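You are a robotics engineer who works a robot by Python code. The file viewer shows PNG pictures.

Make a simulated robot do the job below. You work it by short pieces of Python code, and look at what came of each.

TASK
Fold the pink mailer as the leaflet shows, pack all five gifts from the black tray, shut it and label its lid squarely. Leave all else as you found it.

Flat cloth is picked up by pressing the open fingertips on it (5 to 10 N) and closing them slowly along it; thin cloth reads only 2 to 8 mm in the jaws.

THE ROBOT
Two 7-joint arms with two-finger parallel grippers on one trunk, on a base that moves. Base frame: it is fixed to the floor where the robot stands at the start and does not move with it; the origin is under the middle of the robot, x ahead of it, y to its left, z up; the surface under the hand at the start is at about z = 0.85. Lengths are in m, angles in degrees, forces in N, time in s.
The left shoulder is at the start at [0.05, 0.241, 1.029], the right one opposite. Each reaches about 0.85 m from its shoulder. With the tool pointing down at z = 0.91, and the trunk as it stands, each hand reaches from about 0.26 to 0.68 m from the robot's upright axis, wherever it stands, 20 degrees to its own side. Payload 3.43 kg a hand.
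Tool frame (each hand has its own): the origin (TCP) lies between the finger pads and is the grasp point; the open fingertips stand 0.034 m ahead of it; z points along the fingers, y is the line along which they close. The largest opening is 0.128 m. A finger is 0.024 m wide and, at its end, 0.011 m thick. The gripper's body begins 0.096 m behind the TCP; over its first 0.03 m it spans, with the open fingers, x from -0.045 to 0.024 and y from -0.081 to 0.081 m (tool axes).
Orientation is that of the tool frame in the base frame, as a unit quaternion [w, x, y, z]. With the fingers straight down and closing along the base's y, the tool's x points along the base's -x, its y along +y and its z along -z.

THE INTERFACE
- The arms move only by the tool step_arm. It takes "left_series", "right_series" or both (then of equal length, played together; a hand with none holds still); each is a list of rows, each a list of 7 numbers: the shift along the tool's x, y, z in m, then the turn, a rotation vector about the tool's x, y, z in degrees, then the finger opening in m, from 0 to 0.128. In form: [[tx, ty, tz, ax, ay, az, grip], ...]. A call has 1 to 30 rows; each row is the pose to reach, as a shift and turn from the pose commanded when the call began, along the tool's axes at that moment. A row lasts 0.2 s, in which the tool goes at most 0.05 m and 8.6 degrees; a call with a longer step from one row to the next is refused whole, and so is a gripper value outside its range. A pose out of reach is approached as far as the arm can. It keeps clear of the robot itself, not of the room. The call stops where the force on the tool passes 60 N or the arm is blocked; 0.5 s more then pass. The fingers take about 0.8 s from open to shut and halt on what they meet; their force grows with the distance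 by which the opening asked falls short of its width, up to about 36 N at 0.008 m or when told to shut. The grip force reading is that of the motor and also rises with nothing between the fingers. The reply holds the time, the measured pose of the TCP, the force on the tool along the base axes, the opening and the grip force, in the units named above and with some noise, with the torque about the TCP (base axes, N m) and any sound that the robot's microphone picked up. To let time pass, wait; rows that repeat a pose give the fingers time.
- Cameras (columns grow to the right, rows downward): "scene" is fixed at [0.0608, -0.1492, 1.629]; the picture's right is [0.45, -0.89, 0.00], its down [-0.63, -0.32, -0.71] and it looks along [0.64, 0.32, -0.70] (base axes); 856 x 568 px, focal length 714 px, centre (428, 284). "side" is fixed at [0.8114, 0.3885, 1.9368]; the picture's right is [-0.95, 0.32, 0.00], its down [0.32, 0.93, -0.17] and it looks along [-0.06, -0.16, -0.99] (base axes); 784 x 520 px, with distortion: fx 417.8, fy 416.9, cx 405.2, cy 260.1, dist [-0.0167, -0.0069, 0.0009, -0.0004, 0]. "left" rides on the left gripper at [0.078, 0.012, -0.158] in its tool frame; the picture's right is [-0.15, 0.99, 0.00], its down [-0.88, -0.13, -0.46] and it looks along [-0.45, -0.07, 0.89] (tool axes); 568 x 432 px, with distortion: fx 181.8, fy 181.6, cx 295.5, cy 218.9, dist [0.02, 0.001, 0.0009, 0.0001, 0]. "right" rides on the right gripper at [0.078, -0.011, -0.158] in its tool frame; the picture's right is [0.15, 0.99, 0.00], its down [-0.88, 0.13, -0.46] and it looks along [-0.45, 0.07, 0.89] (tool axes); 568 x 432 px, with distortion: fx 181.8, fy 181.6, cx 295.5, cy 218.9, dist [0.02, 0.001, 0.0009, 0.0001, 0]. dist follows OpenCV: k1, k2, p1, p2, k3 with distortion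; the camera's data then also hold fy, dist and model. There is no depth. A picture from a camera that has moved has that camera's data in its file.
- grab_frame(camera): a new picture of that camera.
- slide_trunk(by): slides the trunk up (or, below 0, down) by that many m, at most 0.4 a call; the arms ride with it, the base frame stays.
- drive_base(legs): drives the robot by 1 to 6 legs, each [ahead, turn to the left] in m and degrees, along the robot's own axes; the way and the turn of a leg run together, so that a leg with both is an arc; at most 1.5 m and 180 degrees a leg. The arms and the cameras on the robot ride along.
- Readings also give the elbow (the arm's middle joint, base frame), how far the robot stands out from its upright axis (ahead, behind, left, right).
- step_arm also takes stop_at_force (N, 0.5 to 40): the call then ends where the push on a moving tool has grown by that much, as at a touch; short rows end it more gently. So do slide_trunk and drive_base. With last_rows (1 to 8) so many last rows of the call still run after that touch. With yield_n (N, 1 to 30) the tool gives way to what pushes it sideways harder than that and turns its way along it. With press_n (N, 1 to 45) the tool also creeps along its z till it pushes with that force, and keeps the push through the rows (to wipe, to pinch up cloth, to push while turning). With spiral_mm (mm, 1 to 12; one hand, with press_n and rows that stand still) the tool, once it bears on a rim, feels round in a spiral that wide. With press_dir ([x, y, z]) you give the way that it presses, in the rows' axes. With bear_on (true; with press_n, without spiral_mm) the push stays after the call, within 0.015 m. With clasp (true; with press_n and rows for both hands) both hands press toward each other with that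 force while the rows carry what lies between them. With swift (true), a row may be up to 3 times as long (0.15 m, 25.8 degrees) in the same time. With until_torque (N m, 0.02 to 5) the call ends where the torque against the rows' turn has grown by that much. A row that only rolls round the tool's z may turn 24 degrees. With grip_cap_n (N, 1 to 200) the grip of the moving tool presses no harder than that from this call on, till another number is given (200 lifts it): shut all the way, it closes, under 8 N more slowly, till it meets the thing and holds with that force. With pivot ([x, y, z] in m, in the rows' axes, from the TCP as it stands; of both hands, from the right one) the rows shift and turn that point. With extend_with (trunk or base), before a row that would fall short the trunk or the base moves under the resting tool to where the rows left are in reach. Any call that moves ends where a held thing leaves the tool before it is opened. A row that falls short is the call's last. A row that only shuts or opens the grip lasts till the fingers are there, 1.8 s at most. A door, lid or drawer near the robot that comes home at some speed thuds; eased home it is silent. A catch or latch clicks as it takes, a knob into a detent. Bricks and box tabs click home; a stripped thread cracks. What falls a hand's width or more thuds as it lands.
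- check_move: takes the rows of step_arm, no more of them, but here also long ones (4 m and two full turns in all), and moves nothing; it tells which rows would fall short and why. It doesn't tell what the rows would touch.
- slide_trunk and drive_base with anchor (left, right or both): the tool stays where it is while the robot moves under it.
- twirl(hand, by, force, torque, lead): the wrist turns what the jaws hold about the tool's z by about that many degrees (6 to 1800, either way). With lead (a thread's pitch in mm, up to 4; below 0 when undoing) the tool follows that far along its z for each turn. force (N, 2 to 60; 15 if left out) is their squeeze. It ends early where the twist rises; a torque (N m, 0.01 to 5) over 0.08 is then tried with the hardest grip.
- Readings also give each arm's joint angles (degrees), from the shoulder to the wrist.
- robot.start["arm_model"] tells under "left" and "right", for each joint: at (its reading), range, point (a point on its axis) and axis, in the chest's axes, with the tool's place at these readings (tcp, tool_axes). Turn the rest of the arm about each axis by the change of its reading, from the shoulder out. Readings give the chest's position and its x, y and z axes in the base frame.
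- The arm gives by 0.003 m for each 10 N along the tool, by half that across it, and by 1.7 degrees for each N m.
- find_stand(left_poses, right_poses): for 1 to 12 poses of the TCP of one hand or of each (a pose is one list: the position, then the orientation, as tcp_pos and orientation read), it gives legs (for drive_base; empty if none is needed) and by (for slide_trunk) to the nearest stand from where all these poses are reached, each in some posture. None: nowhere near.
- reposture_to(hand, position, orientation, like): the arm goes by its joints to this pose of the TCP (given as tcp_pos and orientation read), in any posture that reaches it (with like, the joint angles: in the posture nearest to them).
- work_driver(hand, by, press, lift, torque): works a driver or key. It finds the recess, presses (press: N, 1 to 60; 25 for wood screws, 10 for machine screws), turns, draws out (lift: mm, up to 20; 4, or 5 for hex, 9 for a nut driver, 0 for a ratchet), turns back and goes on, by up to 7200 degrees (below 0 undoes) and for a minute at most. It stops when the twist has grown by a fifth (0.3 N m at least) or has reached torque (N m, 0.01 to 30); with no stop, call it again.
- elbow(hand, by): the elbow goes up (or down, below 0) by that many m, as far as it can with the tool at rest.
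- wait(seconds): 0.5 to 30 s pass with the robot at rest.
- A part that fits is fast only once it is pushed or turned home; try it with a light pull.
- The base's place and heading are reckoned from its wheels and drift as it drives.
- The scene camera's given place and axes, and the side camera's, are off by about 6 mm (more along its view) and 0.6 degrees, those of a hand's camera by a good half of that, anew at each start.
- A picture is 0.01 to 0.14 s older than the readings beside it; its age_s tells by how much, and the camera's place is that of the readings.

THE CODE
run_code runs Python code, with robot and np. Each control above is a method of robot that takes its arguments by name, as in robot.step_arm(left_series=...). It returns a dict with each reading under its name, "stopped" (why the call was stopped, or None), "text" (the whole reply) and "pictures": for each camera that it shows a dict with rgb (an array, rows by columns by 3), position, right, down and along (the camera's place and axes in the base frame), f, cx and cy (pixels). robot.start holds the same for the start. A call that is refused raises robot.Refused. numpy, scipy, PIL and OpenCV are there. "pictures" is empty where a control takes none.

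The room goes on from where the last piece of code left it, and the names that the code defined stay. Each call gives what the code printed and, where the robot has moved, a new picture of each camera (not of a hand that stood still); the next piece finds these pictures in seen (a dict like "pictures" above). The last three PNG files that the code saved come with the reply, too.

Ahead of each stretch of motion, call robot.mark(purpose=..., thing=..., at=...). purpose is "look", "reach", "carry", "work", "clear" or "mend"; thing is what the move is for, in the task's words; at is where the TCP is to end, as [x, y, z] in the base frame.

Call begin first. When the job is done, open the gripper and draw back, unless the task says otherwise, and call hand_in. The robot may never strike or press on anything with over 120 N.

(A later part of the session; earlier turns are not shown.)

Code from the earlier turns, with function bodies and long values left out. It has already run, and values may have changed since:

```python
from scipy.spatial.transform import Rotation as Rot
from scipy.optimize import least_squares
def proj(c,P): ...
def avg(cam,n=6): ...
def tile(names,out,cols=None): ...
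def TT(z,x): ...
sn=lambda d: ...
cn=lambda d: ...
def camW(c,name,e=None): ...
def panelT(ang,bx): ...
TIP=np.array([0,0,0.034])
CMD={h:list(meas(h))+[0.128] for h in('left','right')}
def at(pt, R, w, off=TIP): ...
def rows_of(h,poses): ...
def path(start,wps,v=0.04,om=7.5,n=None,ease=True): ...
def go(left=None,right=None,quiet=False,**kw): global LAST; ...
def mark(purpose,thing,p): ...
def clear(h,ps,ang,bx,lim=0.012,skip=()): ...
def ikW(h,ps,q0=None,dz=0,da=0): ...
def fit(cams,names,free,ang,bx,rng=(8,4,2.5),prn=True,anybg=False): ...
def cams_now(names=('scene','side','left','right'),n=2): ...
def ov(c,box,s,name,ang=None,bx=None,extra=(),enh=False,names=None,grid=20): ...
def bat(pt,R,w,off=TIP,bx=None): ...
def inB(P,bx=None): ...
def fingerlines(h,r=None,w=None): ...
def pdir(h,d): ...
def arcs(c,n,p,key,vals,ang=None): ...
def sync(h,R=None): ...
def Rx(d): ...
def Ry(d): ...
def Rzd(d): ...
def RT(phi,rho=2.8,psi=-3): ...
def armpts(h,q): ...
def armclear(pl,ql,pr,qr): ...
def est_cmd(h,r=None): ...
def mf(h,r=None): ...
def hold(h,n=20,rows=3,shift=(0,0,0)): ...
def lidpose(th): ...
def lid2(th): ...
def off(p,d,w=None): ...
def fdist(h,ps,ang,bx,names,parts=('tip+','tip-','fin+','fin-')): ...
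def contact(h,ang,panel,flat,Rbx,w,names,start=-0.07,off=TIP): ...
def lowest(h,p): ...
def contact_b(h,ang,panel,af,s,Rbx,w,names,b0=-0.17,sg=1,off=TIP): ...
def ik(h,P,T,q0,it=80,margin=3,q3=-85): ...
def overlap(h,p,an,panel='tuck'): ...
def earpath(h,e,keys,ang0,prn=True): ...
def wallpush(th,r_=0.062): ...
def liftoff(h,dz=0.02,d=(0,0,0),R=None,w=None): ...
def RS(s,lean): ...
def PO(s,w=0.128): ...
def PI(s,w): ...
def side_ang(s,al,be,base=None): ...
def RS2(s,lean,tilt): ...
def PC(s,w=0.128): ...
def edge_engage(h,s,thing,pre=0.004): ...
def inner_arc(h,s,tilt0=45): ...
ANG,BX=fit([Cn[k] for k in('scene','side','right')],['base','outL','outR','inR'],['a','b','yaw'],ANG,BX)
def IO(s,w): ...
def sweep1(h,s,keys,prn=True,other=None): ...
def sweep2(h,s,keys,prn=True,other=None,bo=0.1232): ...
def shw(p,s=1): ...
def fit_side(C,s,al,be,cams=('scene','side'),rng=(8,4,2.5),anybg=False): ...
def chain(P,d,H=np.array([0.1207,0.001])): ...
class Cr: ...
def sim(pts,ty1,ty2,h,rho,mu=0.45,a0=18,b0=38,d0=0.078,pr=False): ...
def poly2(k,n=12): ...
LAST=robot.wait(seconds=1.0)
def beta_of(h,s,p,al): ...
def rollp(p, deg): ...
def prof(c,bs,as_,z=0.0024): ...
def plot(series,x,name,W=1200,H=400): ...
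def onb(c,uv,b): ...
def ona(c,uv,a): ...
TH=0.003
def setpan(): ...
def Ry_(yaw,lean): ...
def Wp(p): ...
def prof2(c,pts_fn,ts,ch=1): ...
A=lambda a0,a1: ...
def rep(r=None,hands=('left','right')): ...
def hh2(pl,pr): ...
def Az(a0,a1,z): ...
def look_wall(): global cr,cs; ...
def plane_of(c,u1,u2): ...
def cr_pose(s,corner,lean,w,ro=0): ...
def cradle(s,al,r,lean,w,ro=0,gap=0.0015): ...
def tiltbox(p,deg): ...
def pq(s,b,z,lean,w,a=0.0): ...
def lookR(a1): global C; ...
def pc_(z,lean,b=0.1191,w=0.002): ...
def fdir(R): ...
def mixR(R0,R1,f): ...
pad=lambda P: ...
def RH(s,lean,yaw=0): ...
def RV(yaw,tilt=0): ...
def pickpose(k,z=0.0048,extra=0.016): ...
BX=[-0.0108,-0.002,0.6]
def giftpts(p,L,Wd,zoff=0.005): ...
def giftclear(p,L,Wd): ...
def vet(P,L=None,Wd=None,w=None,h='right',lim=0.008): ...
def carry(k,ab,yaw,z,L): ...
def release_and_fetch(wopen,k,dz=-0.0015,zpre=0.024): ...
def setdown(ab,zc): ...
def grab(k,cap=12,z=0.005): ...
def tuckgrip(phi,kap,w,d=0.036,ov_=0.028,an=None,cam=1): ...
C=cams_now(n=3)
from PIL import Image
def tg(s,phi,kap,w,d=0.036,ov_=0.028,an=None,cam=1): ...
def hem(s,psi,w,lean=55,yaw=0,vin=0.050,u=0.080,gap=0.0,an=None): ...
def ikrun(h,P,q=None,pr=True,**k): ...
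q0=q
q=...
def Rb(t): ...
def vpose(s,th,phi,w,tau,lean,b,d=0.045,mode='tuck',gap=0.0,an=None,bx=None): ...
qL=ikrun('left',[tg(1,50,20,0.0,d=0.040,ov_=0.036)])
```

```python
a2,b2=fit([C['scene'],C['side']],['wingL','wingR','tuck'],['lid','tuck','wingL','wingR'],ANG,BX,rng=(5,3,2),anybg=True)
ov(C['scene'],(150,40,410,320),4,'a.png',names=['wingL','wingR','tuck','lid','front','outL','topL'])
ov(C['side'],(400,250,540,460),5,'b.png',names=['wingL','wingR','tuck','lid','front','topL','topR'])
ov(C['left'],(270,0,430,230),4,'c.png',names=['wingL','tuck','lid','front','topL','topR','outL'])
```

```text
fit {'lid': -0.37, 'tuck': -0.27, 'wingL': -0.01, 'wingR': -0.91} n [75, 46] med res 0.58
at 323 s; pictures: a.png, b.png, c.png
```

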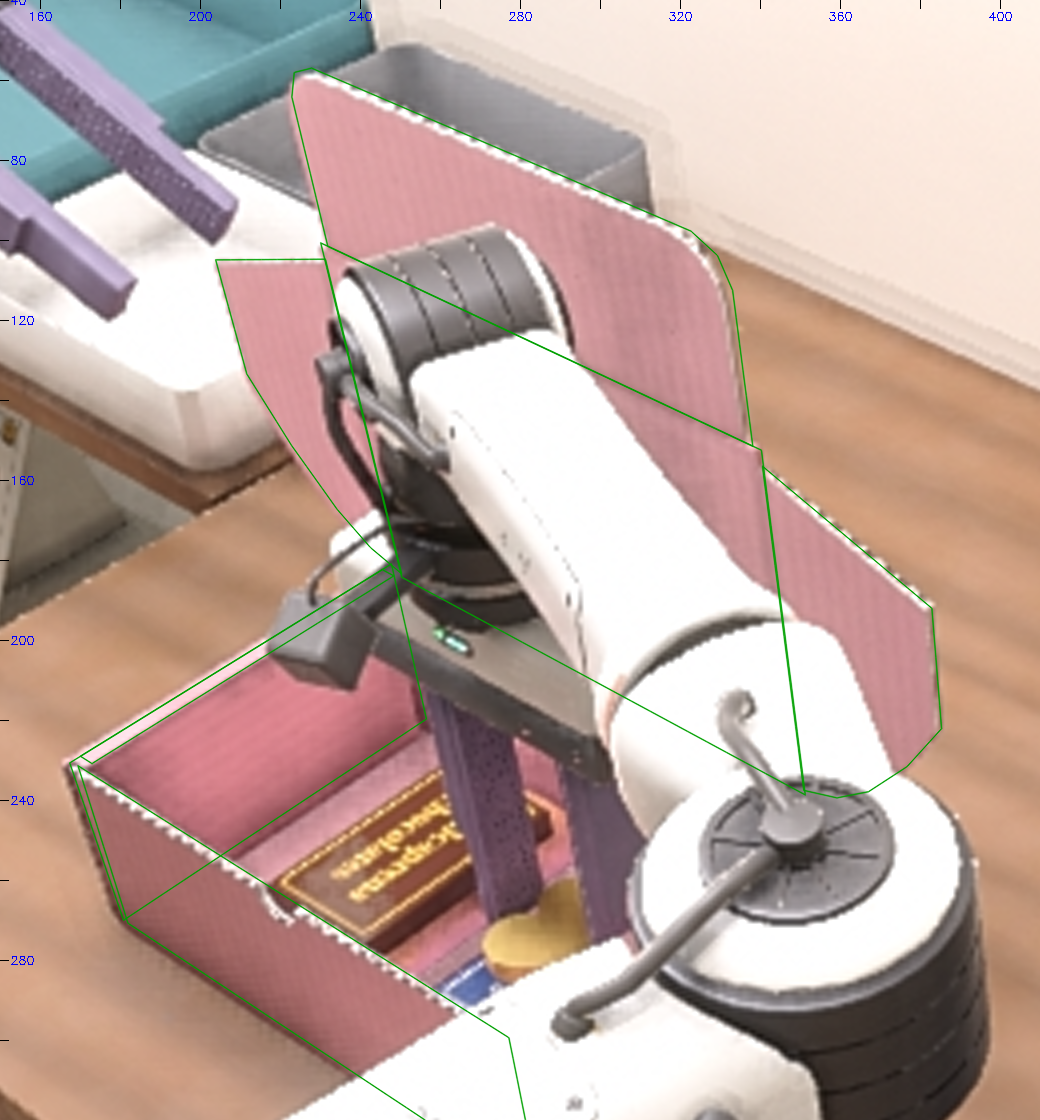

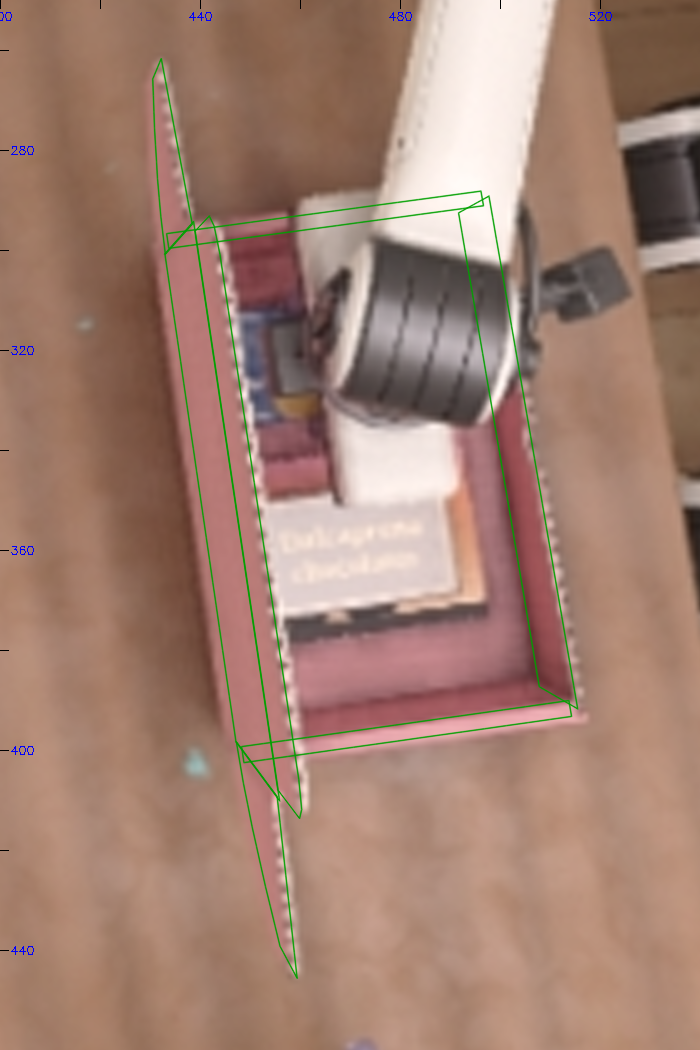

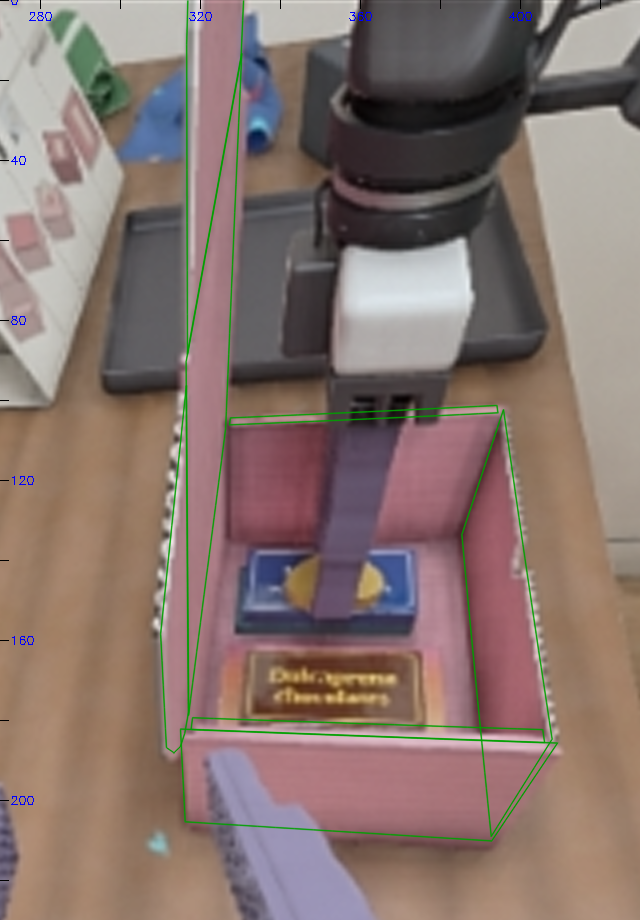

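```python
ANG['lid']=-0.5
def setw(P,w0,w1,i0,i1=None,st=0.0045):
    n=max(1,int(abs(w1-w0)/st)); i1=len(P)-1 if i1 is None else i1; n=min(n,i1-i0+1)
    return [(p[0],p[1],w0 if i<i0 else w0+(w1-w0)*min(1,(i-i0+1)/n)) for i,p in enumerate(P)]
def back(p,d,w=None): return (p[0]-p[1][:,2]*d,p[1],p[2] if w is None else w)
def vet2(h,P,ang=None,q=None,skip=('base',),lim=0.03):
    q=LAST[h+'_joint angles'] if q is None else q; o=[]
    for i,p in enumerate(P):
        q,e,eo,_=ikW(h,p,q); c=clear(h,p,ang[i] if isinstance(ang,list) else (ang or ANG),BX,lim=lim,skip=skip)
        if e>0.001 or eo>0.5 or abs(q[6])>167: print('  ik',i,round(e*1e3,1),round(eo,1),q.round())
        if c: o.append('%d:%s/%s %.0f'%(i,*c[0]))
    print(h,len(P),'rows;',' | '.join(o),'; q',q.round()); return q
KAP=25
gR=tg(-1,0,KAP,0.030,d=0.038,ov_=0.038)
s0=(CMD['right'][0],CMD['right'][1],0.064)
wp=[off(s0,(0,0,0.045)),bat((0.0,-0.066,0.135),RV(-3,0),0.064),bat((-0.005,-0.115,0.215),mixR(RV(0),RH(-1,65),0.30),0.064),
    bat((0.030,-0.165,0.290),mixR(RV(0),RH(-1,65),0.78),0.064),off(back(gR,0.072),(-0.004,0,0.002),0.064),back(gR,0.045,0.064),(gR[0],gR[1],0.064)]
PR=path(s0,wp,v=0.04,om=8.0); PR=setw(PR,0.064,0.030,8)
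q=vet2('right',PR)
hL0=hem(1,0,0.066,yaw=8,gap=0.007)
l0=tuple(CMD['left']); l0=(l0[0],l0[1],0.066)
PL=path(l0,[off(back(hL0,0.045),(0.002,0,0)),hL0],v=0.02)
q=vet2('left',PL)
```

```text
right 20 rows; 0:topR/fin- 11 | 1:topR/fin- 16 | 2:tuck/block 22 | 3:tuck/block 21 | 4:tuck/block 12 | 5:tuck/block 7 | 6:tuck/body 20 | 7:tuck/fin+ 24 | 8:tuck/fin+ 27 | 17:tuck/tip+ 14 | 18:tuck/tip+ 14 | 19:tuck/tip+ 14 ; q [102.  42. -85.  72. -30.  69. -62.]
left 7 rows; 1:wingL/tip+ 27 | 2:wingL/tip+ 24 | 3:wingL/tip+ 19 | 4:wingL/tip+ 9 | 5:wingL/tip+ 6 | 6:wingL/tip+ 5 ; q [ 93.  45. -85.  54. -40.  81. -74.]
at 323 s; pictures: none, as the robot has not moved
```

```python
wp=[off(s0,(0,0,0.045)),bat((-0.010,-0.066,0.135),RV(-3,0),0.064),bat((-0.020,-0.118,0.215),mixR(RV(0),RH(-1,65),0.30),0.064),
    bat((0.022,-0.170,0.290),mixR(RV(0),RH(-1,65),0.78),0.064),off(back(gR,0.074),(-0.005,0,0.002),0.064),back(gR,0.045,0.064),(gR[0],gR[1],0.064)]
PR=path(s0,wp,v=0.04,om=8.0); PR=setw(PR,0.064,0.030,8)
q=vet2('right',PR)
mark('clear','heart',s0)
go(right=[s0])
print(LAST['right_width'])
assert LAST['right_width']>0.060
mark('reach','tuck flap of the mailer lid',gR)
PLp=[l0]*(len(PR)-len(PL))+PL
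go(left=PLp,right=PR)
```

```text
right 20 rows; 0:topR/fin- 11 | 1:topR/fin- 16 | 2:topR/tip- 25 | 4:tuck/block 23 | 5:tuck/block 20 | 6:tuck/body 26 | 17:tuck/tip+ 14 | 18:tuck/tip+ 14 | 19:tuck/tip+ 14 ; q [102.  42. -85.  72. -30.  69. -62.]
t 323.7 stopped: None
  right tip [ -5.5 -53.9  27. ] F [0.6 0.8 0.6] M [ 0.    0.   -0.02] w 0.0644 0.1 dev [0. 0. 0.] [ 0.6 -0.5  0.2] q [  94   17  -88   85  -87   93 -111]
  > left_mean force: [0.29, -0.03, 0.03]
  > right_mean force: [-0.09, 0.06, -0.07]
0.0644
t 328.7 stopped: None
  left tip [113.1 185.5 154.4] F [-0.5 -0.6 -0.1] M [-0.02 -0.01  0.  ] w 0.0658 0.1 dev [-1.4 -0.1  0.7] [-0.8  0.1  0.1] q [ 97  45 -93  54 -34  79 -77]
  right tip [ 62.4 -76.2 275.7] F [ 0.6 -0.4 -1. ] M [-0.01  0.01  0.  ] w 0.0315 0.0 dev [-0.7 -4.2 -0.7] [ 0.7 -0.8  0.3] q [ 96  42 -74  72 -37  72 -60]
at 329 s; pictures: scene, right, left, side
```

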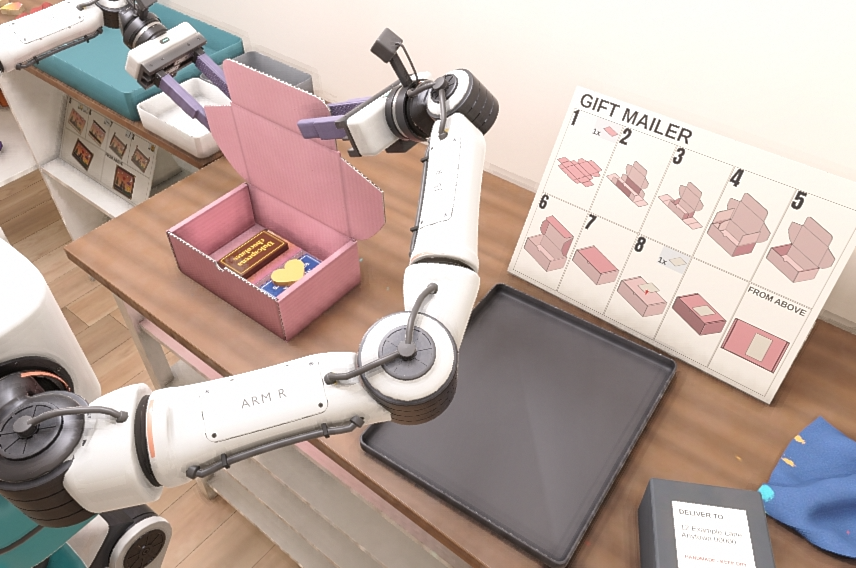

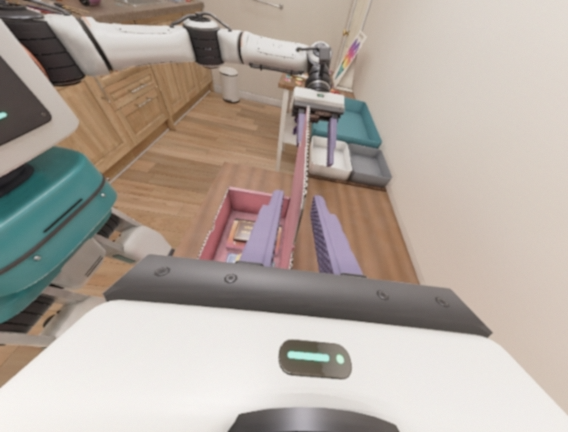

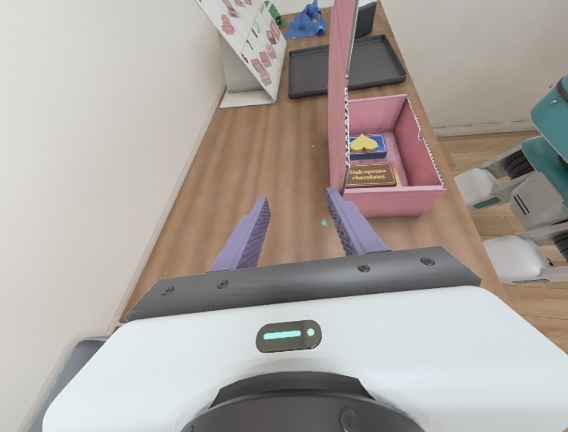

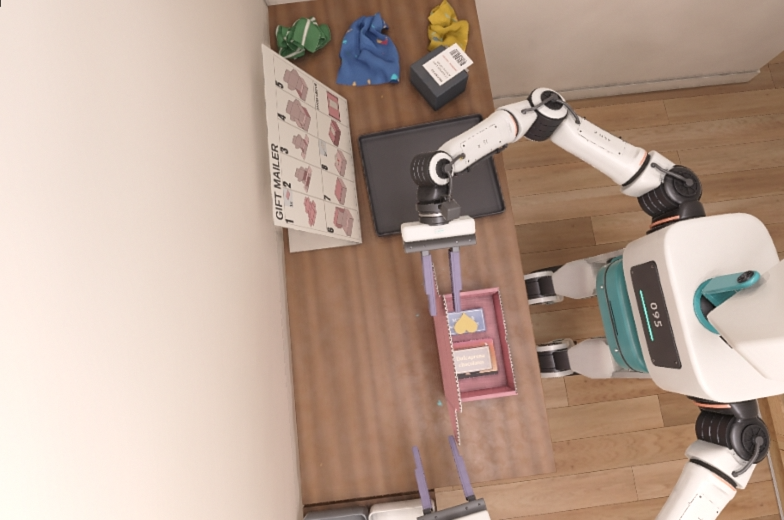

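```python
sync('right'); sync('left')
gR0=(CMD['right'][0].copy(),CMD['right'][1],0.0)
mark('reach','tuck flap of the mailer lid',gR0)
go(right=[gR0],grip_cap_n=200)
def hemw(psi,v=0.05): return v*sn(psi)+0.0015*abs(cn(psi))+0.0015
def hempath(s,psi1,yaw0=8,an=None,v=0.05):
    P=[hem(s,0,0.066,yaw=yaw0,gap=0.004,an=an,vin=v)]
    for ps in(2,9,18,28,39,50,61,72,83,94): P.append(hem(s,ps,0.066,yaw=yaw0*max(0,1-ps/70),an=an,vin=v))
    w1=hemw(psi1,v); n=int(round((0.066-w1)/0.0052)); ws=np.linspace(0.066,w1,n+1)[1:]
    g=np.arange(95,180,0.25); wg=np.array([hemw(x,v)+0.014*max(0,(135-x)/40) for x in g])
    for w in ws: P.append(hem(s,float(np.interp(-w,-wg,g)),float(w),an=an,vin=v))
    return P
PL=hempath(1,158)
for p in PL: print((inB(p[0]+p[1]@TIP)*1e3).round(1),round(p[2]*1e3,1),'front pad a',round(inB(p[0]+p[1]@[0,p[2]/2,0.034])[0]*1e3,1),'back pad a',round(inB(p[0]+p[1]@[0,-p[2]/2,0.034])[0]*1e3,1))
print(hh2(PL[-1],gR0))
cL=camW(avg('left',2),'left'); cR=camW(avg('right',2),'right')
ov(cL,(220,0,460,280),3,'a.png',names=['wingL','lid'],extra=fingerlines('left'))
ov(cR,(200,60,400,290),3.6,'b.png',names=['wingL','tuck'],extra=fingerlines('left')+fingerlines('right'))
tile(['a.png','b.png'],'c.png')
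import os; os.remove('a.png'); os.remove('b.png')
```

```text
t 329.2 stopped: None
  right tip [ 62.3 -76.8 274.7] F [-0.6 -0.4  0.4] M [ 0.02 -0.05  0.  ] w 0.0017 36.1 dev [-0.2 -0.5 -1. ] [ 0.7 -0.8  0. ] q [ 96  42 -74  72 -37  72 -60]
  > left_mean force: [0.1, 0.07, -0.01]
  > right_mean force: [-0.13, 0.27, -0.23]
[124.2 186.4 153.2] 66.0 front pad a 91.5 back pad a 156.9
[118.1 186.3 153.1] 66.0 front pad a 85.4 back pad a 150.8
[110.8 185.2 152.9] 66.0 front pad a 78.1 back pad a 143.6
[101.7 182.4 152.6] 66.0 front pad a 68.9 back pad a 134.5
[ 92.  177.6 152.4] 66.0 front pad a 59.1 back pad a 124.9
[ 82.3 170.4 152.1] 66.0 front pad a 49.4 back pad a 115.3
[ 74.  161.5 151.9] 66.0 front pad a 41.0 back pad a 107.0
[ 67.3 151.1 151.7] 66.0 front pad a 34.3 back pad a 100.3
[ 62.5 139.7 151.6] 66.0 front pad a 29.5 back pad a 95.5
[ 59.7 128.3 151.5] 66.0 front pad a 26.7 back pad a 92.7
[ 59.1 117.4 151.8] 66.0 front pad a 26.1 back pad a 92.1
[ 57.8 108.5 151.8] 61.1 front pad a 27.3 back pad a 88.3
[ 57.4 101.6 151.9] 56.1 front pad a 29.3 back pad a 85.4
[ 57.4  96.1 151.9] 51.2 front pad a 31.8 back pad a 83.0
[ 57.7  91.5 152. ] 46.3 front pad a 34.6 back pad a 80.8
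[ 58.2  87.5 152.1] 41.3 front pad a 37.5 back pad a 78.9
[ 59.4  83.6 152.2] 36.4 front pad a 41.2 back pad a 77.6
[ 61.8  79.3 152.3] 31.5 front pad a 46.1 back pad a 77.6
[ 64.3  76.1 152.4] 26.6 front pad a 51.0 back pad a 77.6
[ 66.8  73.6 152.6] 21.6 front pad a 55.9 back pad a 77.6
179
at 329 s; pictures: scene, right, side, c.png
```

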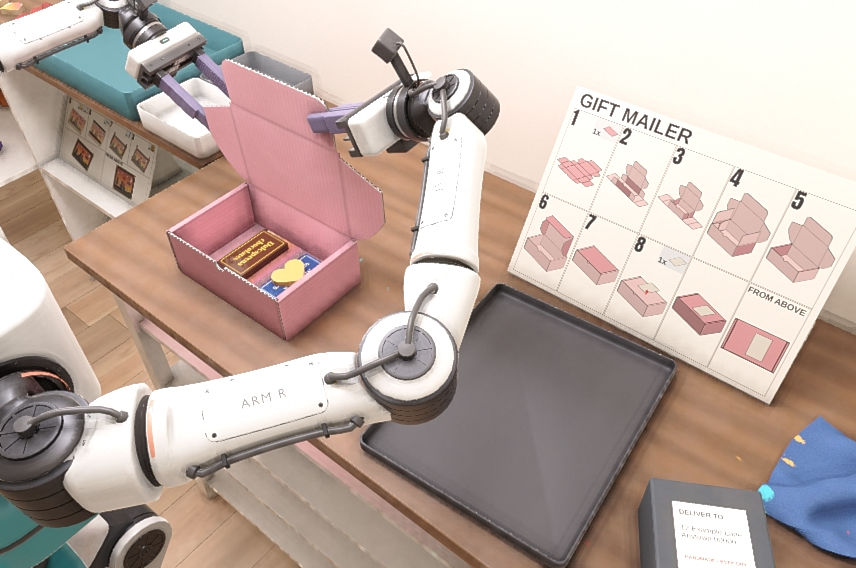

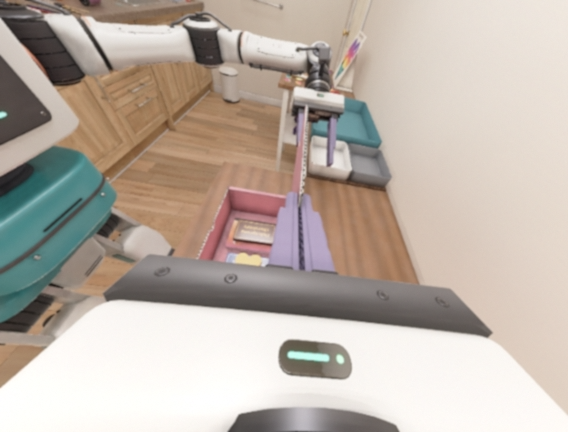

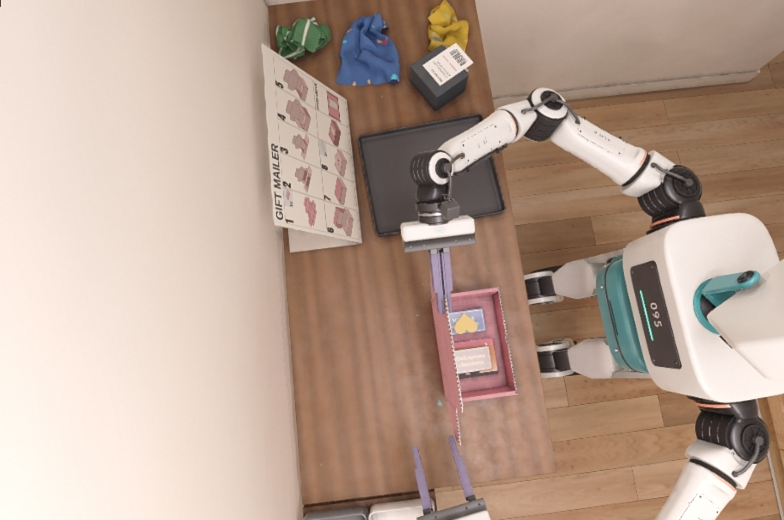

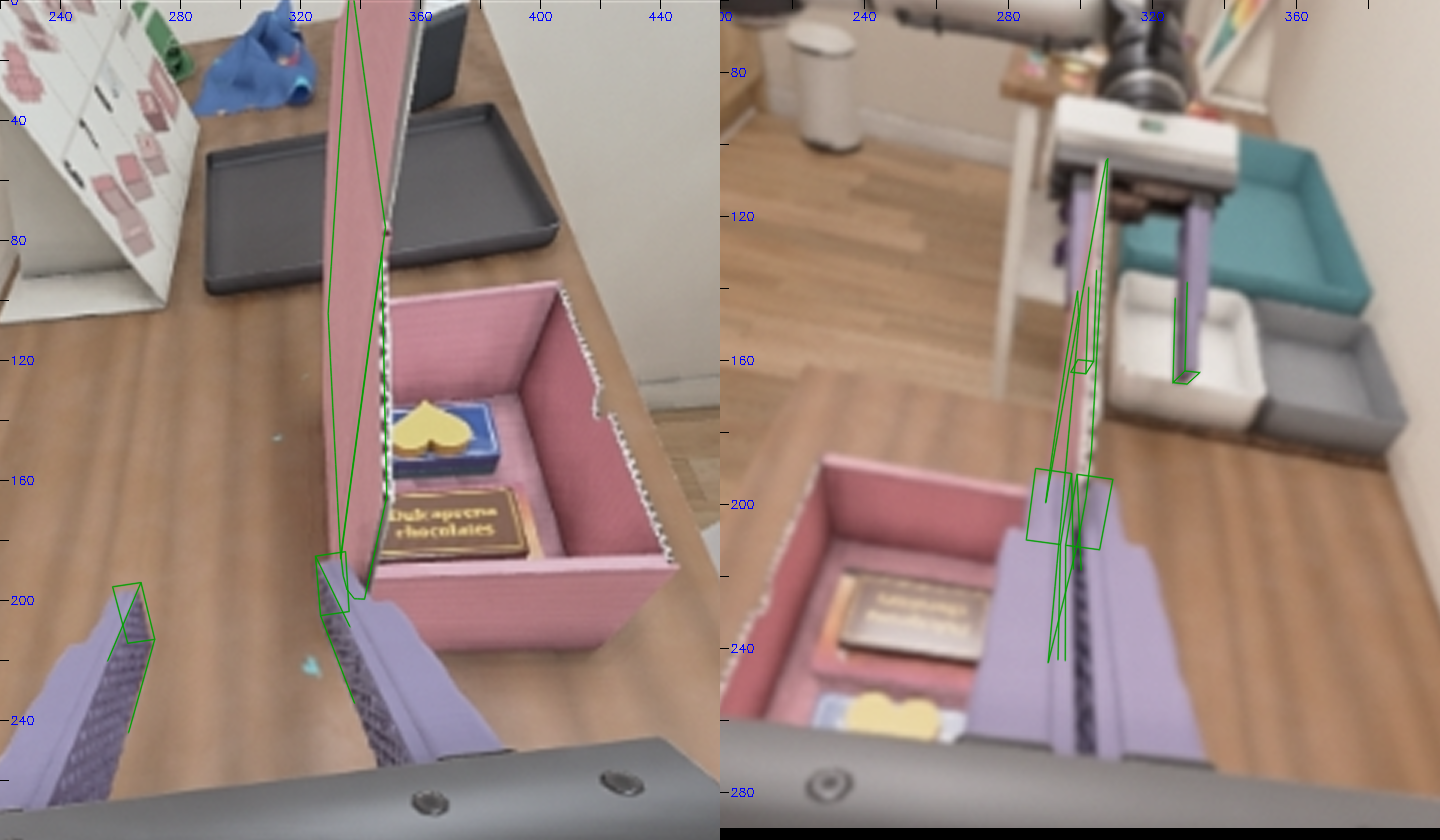

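```python
mark('work','left wing of the mailer lid',PL[-1])
go(left=PL,grip_cap_n=14,quiet=True); rep()
T_hemL=LAST['clock']
```

```text
t 333.8 stopped: None
  left tip [ 56.1  71.2 154.2] F [-1.1  0.2 -0.3] M [-0.    0.01 -0.04] w 0.0231 1.3 dev [ 1.2 -0.8  1.1] [-0.9  0.  -0.4] q [ 98  44 -94  74 -34  68 -70]
  right tip [ 62.4 -76.4 274.8] F [ 1.5 -2.2  1.7] M [ 0.1  -0.07 -0.09] w 0.0017 35.4 dev [-1.   1.  -1.8] [ 0.7 -0.7 -0.1] q [ 96  42 -74  72 -38  72 -60]
at 334 s; pictures: scene, left, side
```

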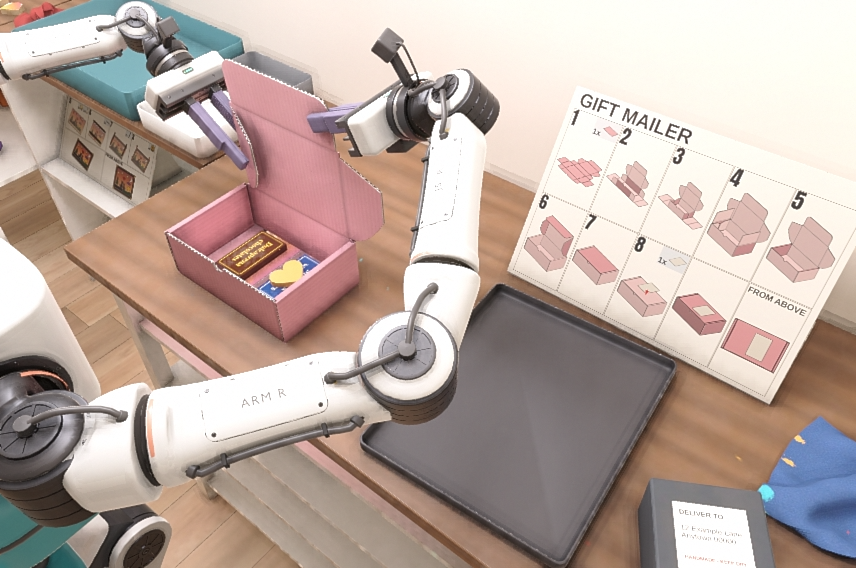

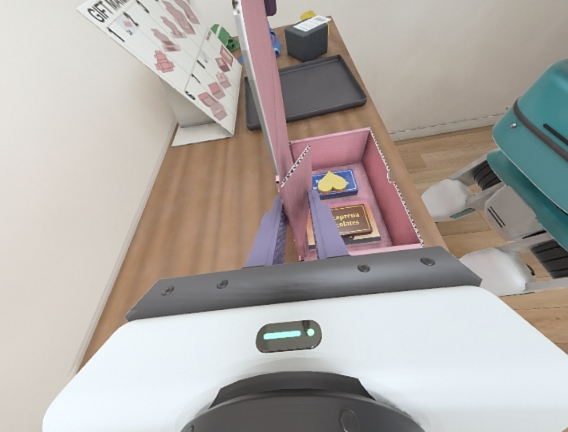

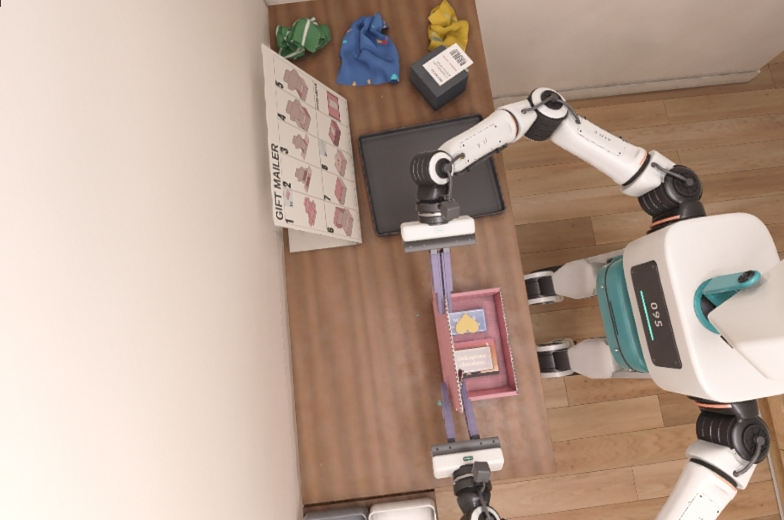

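```python
T_=panelT(ANG,BX)['tuck']; cre=T_[0]@[0.3177,0,0]+T_[1]; bax=T_[0][:,1]
def about(p,c,ax,deg):
    Q=Rot.from_rotvec(np.radians(deg)*np.array(ax)).as_matrix(); return (c+Q@(p[0]-c),Q@p[1],p[2])
gR0=tuple(CMD['right'])
angs=[3,9,16,24,32,40,48,56,64,71,77,82,86,89,90]
PR=[about(gR0,cre,-bax,x) for x in angs]
print(inB(PR[-1][0]+PR[-1][1]@TIP), hh2(tuple(CMD['left']),PR[-1]))
r=robot.check_move(right_series=rows_of('right',PR)); print(r['text'])
```

```text
[ 0.0369 -0.0752  0.2364] 152
every row is in reach
at 334 s; pictures: scene, side
```

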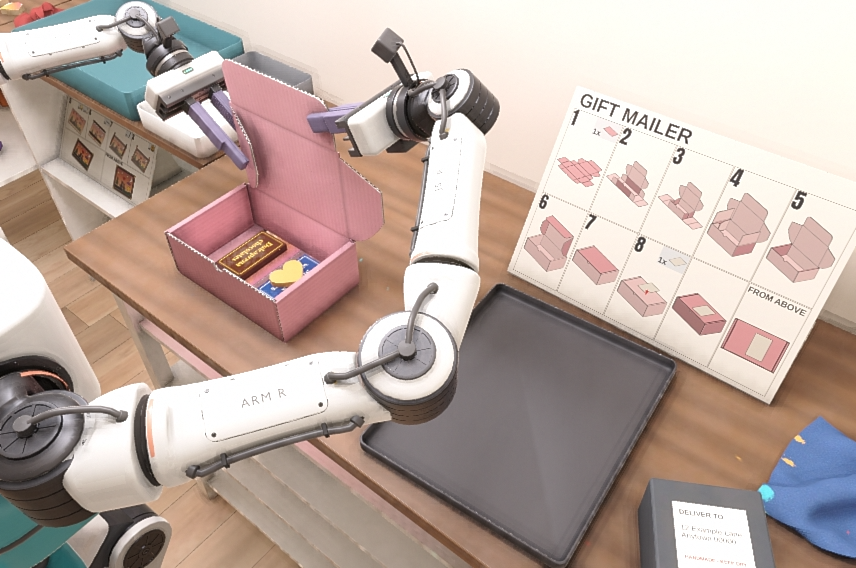

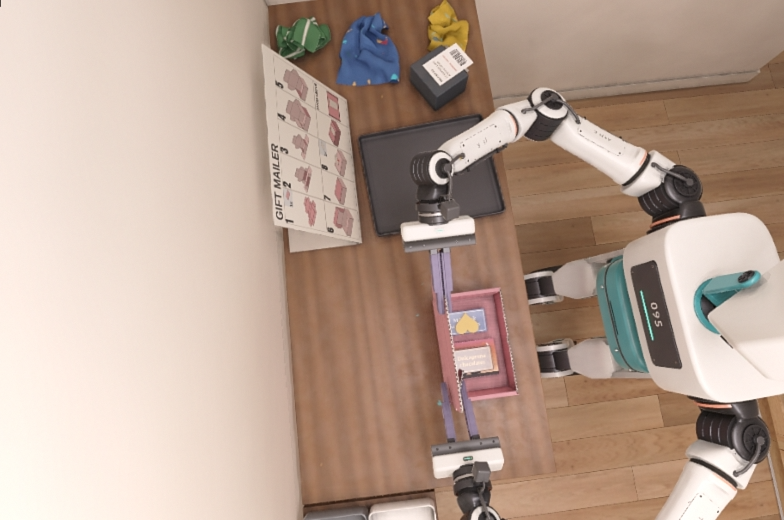

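```python
mark('work','tuck flap of the mailer lid',PR[-1])
go(right=PR,quiet=True); rep()
LAST=robot.wait(seconds=2.5); rep()
```

```text
t 337.1 stopped: None
  left tip [ 57.7  72.4 155.4] F [ 3.6  1.2 -1.9] M [ 0.04 -0.13  0.04] w 0.0205 2.4 dev [ 0.4 -0.2  3.6] [-0.7 -0.1  0.1] q [ 98  44 -94  74 -34  68 -69]
  right tip [ 22.6 -74.4 236.6] F [-2.8 -2.1  2.1] M [-0.23  0.04  0.41] w 0.0017 36.1 dev [-2.2  3.2 -1.3] [ 0.3 -1.1  1. ] q [  50   61  -47  116  -46   23 -147]
t 339.6 stopped: None
  left tip [ 57.3  72.4 155.2] F [ 1.9  1.7 -1.5] M [ 0.05 -0.04  0.04] w 0.0213 1.7 dev [ 0.8 -0.4  2.7] [-0.8 -0.3 -0.1] q [ 98  44 -94  74 -34  68 -70]
  right tip [ 22.9 -74.1 236.5] F [-2.6 -1.1  2.7] M [-0.22  0.05  0.36] w 0.0017 36.0 dev [-2.3  3.1 -1.7] [ 0.2 -0.9  0.8] q [  51   61  -47  116  -46   22 -147]
  > left_mean force: [2.49, 1.01, -0.9]
  > right_mean force: [-2.29, -0.73, 2.73]
at 340 s; pictures: scene, right, side
```

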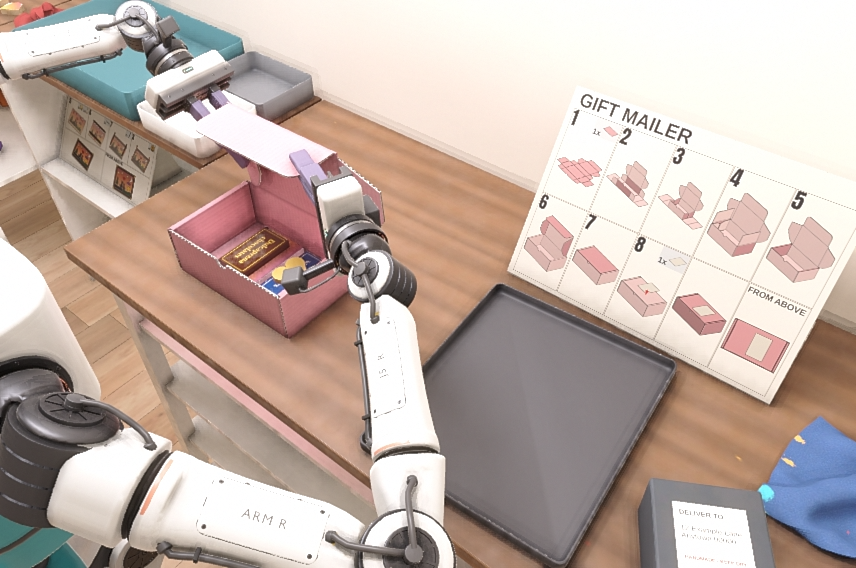

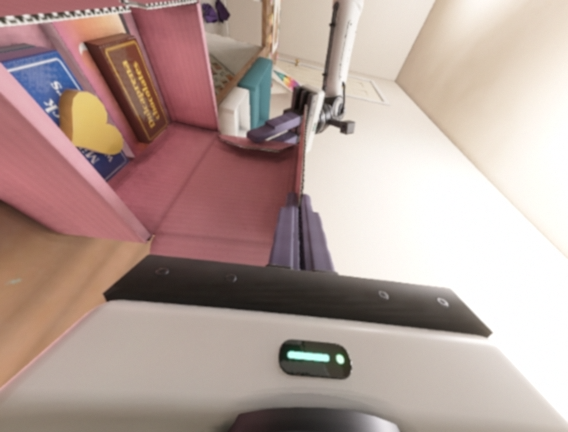

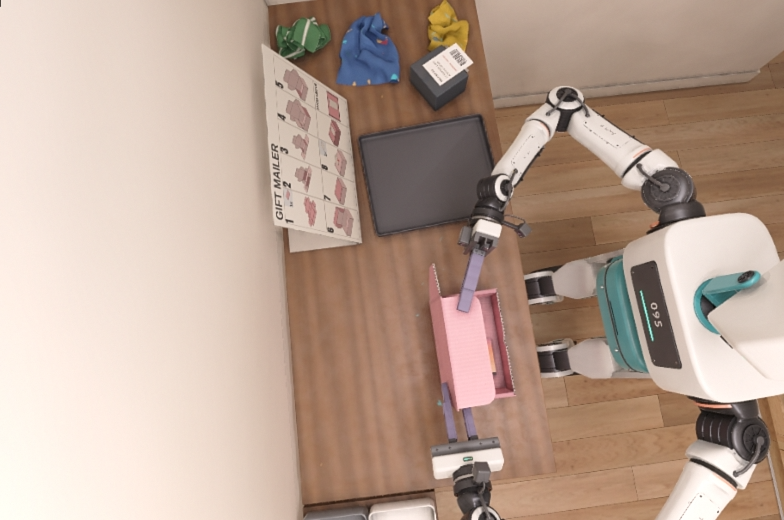

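```python
PRb=[about(gR0,cre,-bax,x) for x in (87,81,73,65,57,51,47,46)]
HP=hempath(1,158)
PLb=[tuple(CMD['left'])]*4+HP[10:-1][::-1]
PLb+=[back(HP[10],d) for d in(0.012,0.024,0.030)]
mark('clear','left wing of the mailer lid',PLb[-1])
go(left=PLb,right=PRb)
C=cams_now(n=2)
ANG['tuck']=46; ANG['wingL']=95
a2,b2=fit([C['scene'],C['side']],['front','outL','outR','topL','topR'],['a','b','yaw'],ANG,BX,rng=(5,3,2))
ov(C['scene'],(150,60,410,340),3.5,'a.png',names=['wingL','wingR','tuck','lid','front','outL','topL'],bx=b2)
ov(C['left'],(200,0,460,280),3.5,'b.png',names=['wingL','tuck','lid','topL'],bx=b2)
ov(C['side'],(400,250,540,460),5,'c.png',names=['wingL','wingR','tuck','front','topL','topR'],bx=b2)
```

```text
t 343.2 stopped: None
  left tip [ 46.4 140.7 169.4] F [-1.5 -0.5  0.6] M [-0.01  0.01 -0.01] w 0.0662 0.0 dev [ 0.4  0.7 -0.3] [-0.8 -0.  -0. ] q [ 99  50 -92  72 -34  76 -72]
  right tip [ 35.6 -75.5 263.2] F [ 1.  -0.9  0.5] M [-0.15 -0.03  0.  ] w 0.0017 36.0 dev [-0.6  1.2  0.2] [ 0.3 -0.5 -0.1] q [ 84  59 -68 106 -52  41 -87]
fit {'a': -6.13, 'b': -6.03, 'yaw': 0.06} n [20, 22] med res 0.57
at 343 s; pictures: scene, right, left, side, a.png, b.png, c.png
```

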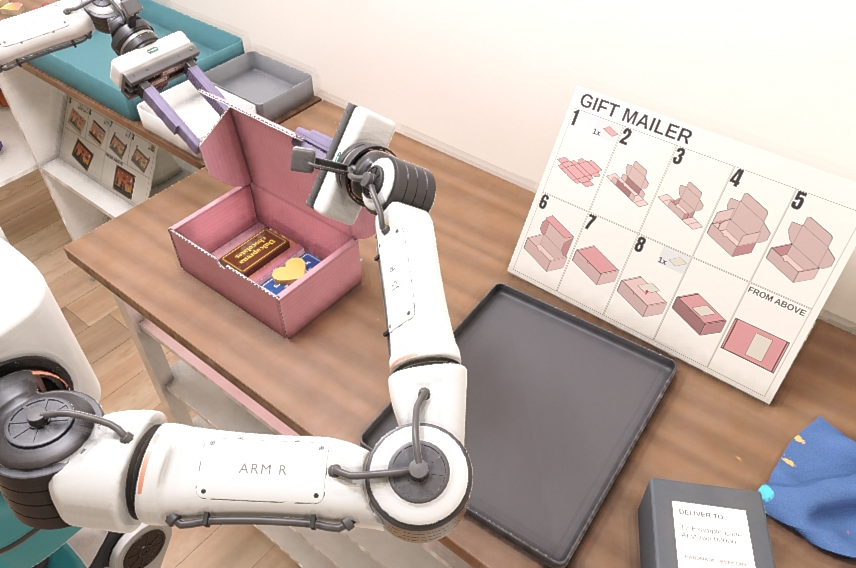

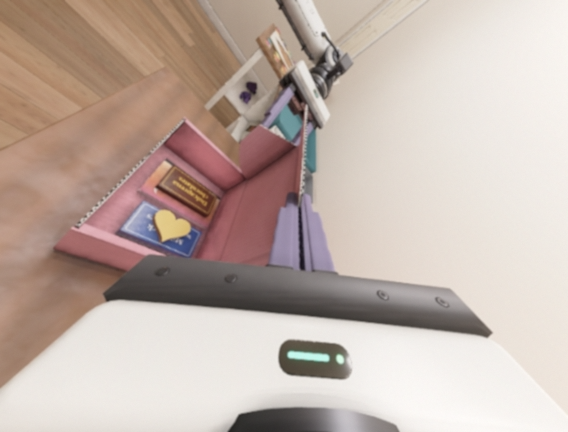

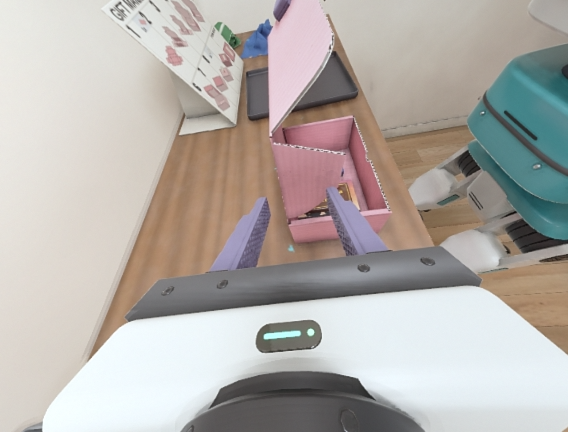

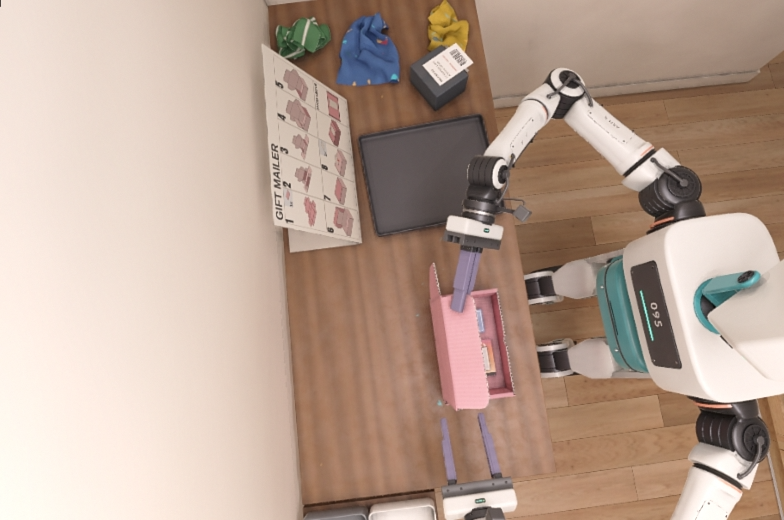

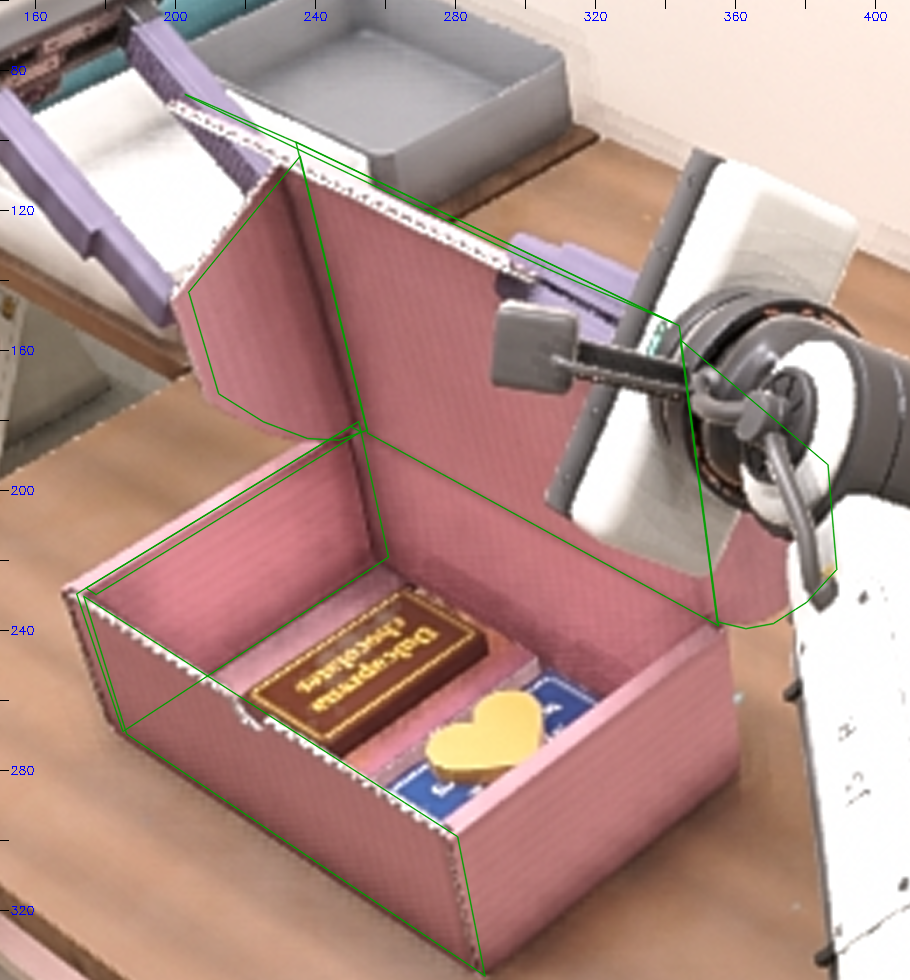

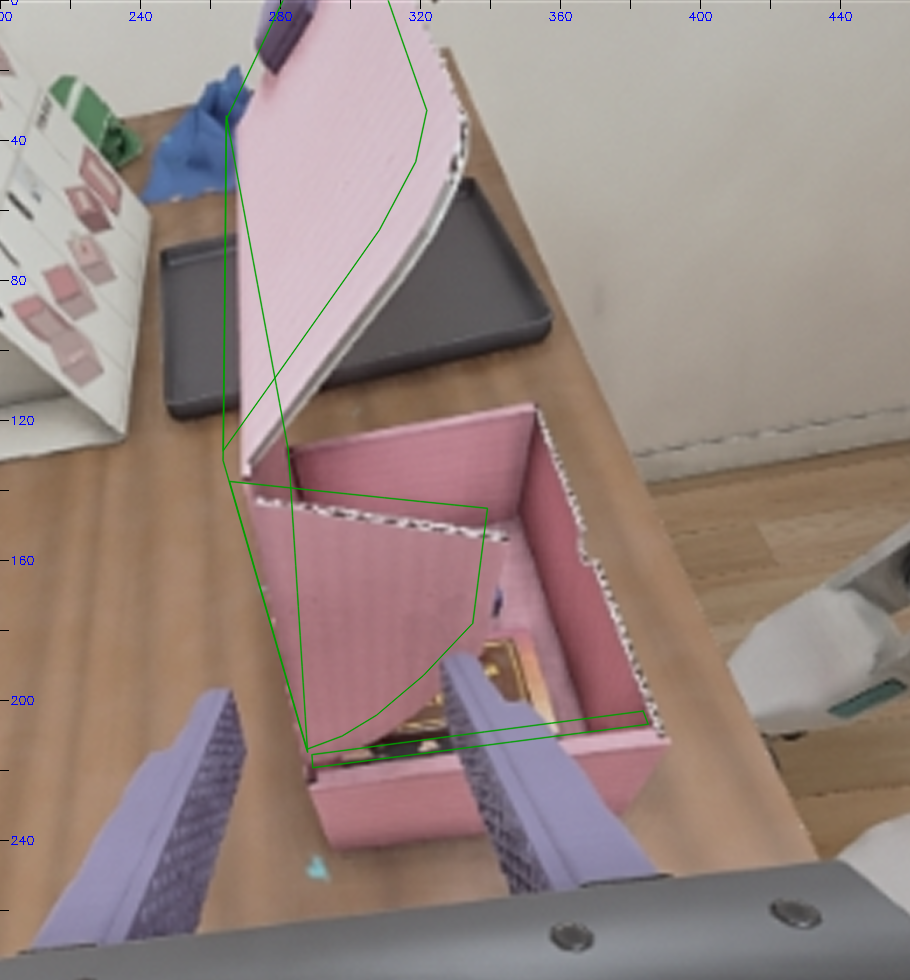

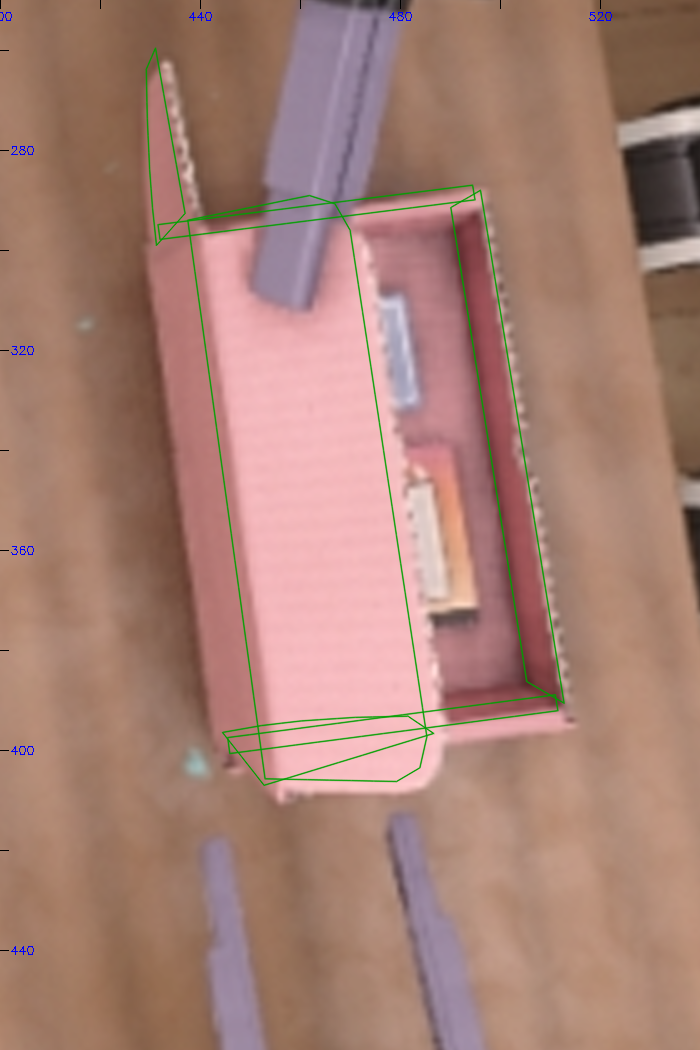

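```python
def ptfit(obs,free,ang=None,bx=None,wt={}):
    ang=dict(ANG if ang is None else ang); bx=list(bx or BX)
    def setp(x):
        a=dict(ang); b=list(bx)
        for k,v in zip(free,x):
            if k in('a','b'): b['ab'.index(k)]=v/1e3
            elif k=='yaw': b[2]=v
            else: a[k]=v
        return a,b
    def f(x):
        T=panelT(*setp(x)); return np.concatenate([proj(c,T[n][0]@np.r_[p,0]+T[n][1])[0]-uv for c,n,p,uv in obs])
    x=[bx['ab'.index(k)]*1e3 if k in('a','b') else bx[2] if k=='yaw' else ang.get(k,0) for k in free]
    s=least_squares(f,x,loss='soft_l1'); J=s.jac; sd=np.sqrt(np.diag(np.linalg.pinv(J.T@J)))
    print('ptfit',{k:(round(float(v),1),round(float(e),1)) for k,v,e in zip(free,s.x,sd)},'\nres',s.fun.reshape(-1,2).round(1).tolist()); return setp(s.x)
Sc,Si,Lc,Rc_=C['scene'],C['side'],C['left'],C['right']
obs=[(Sc,'wingL',(0.2845,0.1865),(198.6,144.6)),(Sc,'wingL',(0.232,0.1865),(208,172.9)),(Sc,'front',(-0.1625,0.1195),(168.9,228.6)),(Sc,'front',(-0.1625,-0.1195),(278,298.9)),(Sc,'front',(-0.081,-0.1195),(288,337.2)),
(Lc,'wingL',(0.2845,0.1865),(344.6,153.7)),(Lc,'wingL',(0.311,0.1125),(273.1,142.9)),(Lc,'tuck',(0.3177,0.109),(270.6,134.9)),(Lc,'front',(-0.1625,0.1195),(389.7,210.9)),(Lc,'front',(-0.1625,-0.1195),(353.4,116)),(Lc,'back',(0.1625,0.1195),(288.3,221.4)),(Lc,'tuck',(0.378,0.109),(326.5,64)),
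(Si,'front',(-0.1625,0.1195),(514.2,394.4)),(Si,'front',(-0.1625,-0.1195),(497.2,288.6)),(Si,'wingR',(0.2845,-0.1865),(433.2,262.2)),(Si,'tuck',(0.3177,0.109),(455.6,409.6))]
a2,b2=ptfit(obs,['a','b','yaw','lid','tuck','wingL'])
ov(Sc,(150,60,410,340),3.5,'a.png',names=['wingL','wingR','tuck','lid','front','outL','topL'],bx=b2,ang=a2)
ov(Lc,(240,0,410,250),4,'b.png',names=['wingL','tuck','lid','topL','front'],bx=b2,ang=a2)
ov(Rc_,(40,90,330,280),4,'c.png',names=['wingL','tuck','lid','front','topL','topR'],bx=b2,ang=a2)
```

```text
ptfit {'a': (-6.7, 0.9), 'b': (1.3, 0.9), 'yaw': (0.4, 0.3), 'lid': (1.7, 0.4), 'tuck': (42.3, 5.8), 'wingL': (94.6, 1.5)} 
res [[-0.8, 0.3], [-0.5, 0.3], [1.5, 0.3], [-0.6, -2.2], [-2.7, -0.8], [1.1, -2.1], [-0.5, -0.9], [0.6, -1.8], [-0.8, -2.0], [-0.2, 0.3], [0.7, 0.8], [-8.5, 3.4], [-0.4, -0.9], [-0.8, 2.2], [0.1, 0.7], [1.5, -0.3]]
at 343 s; pictures: a.png, b.png, c.png
```

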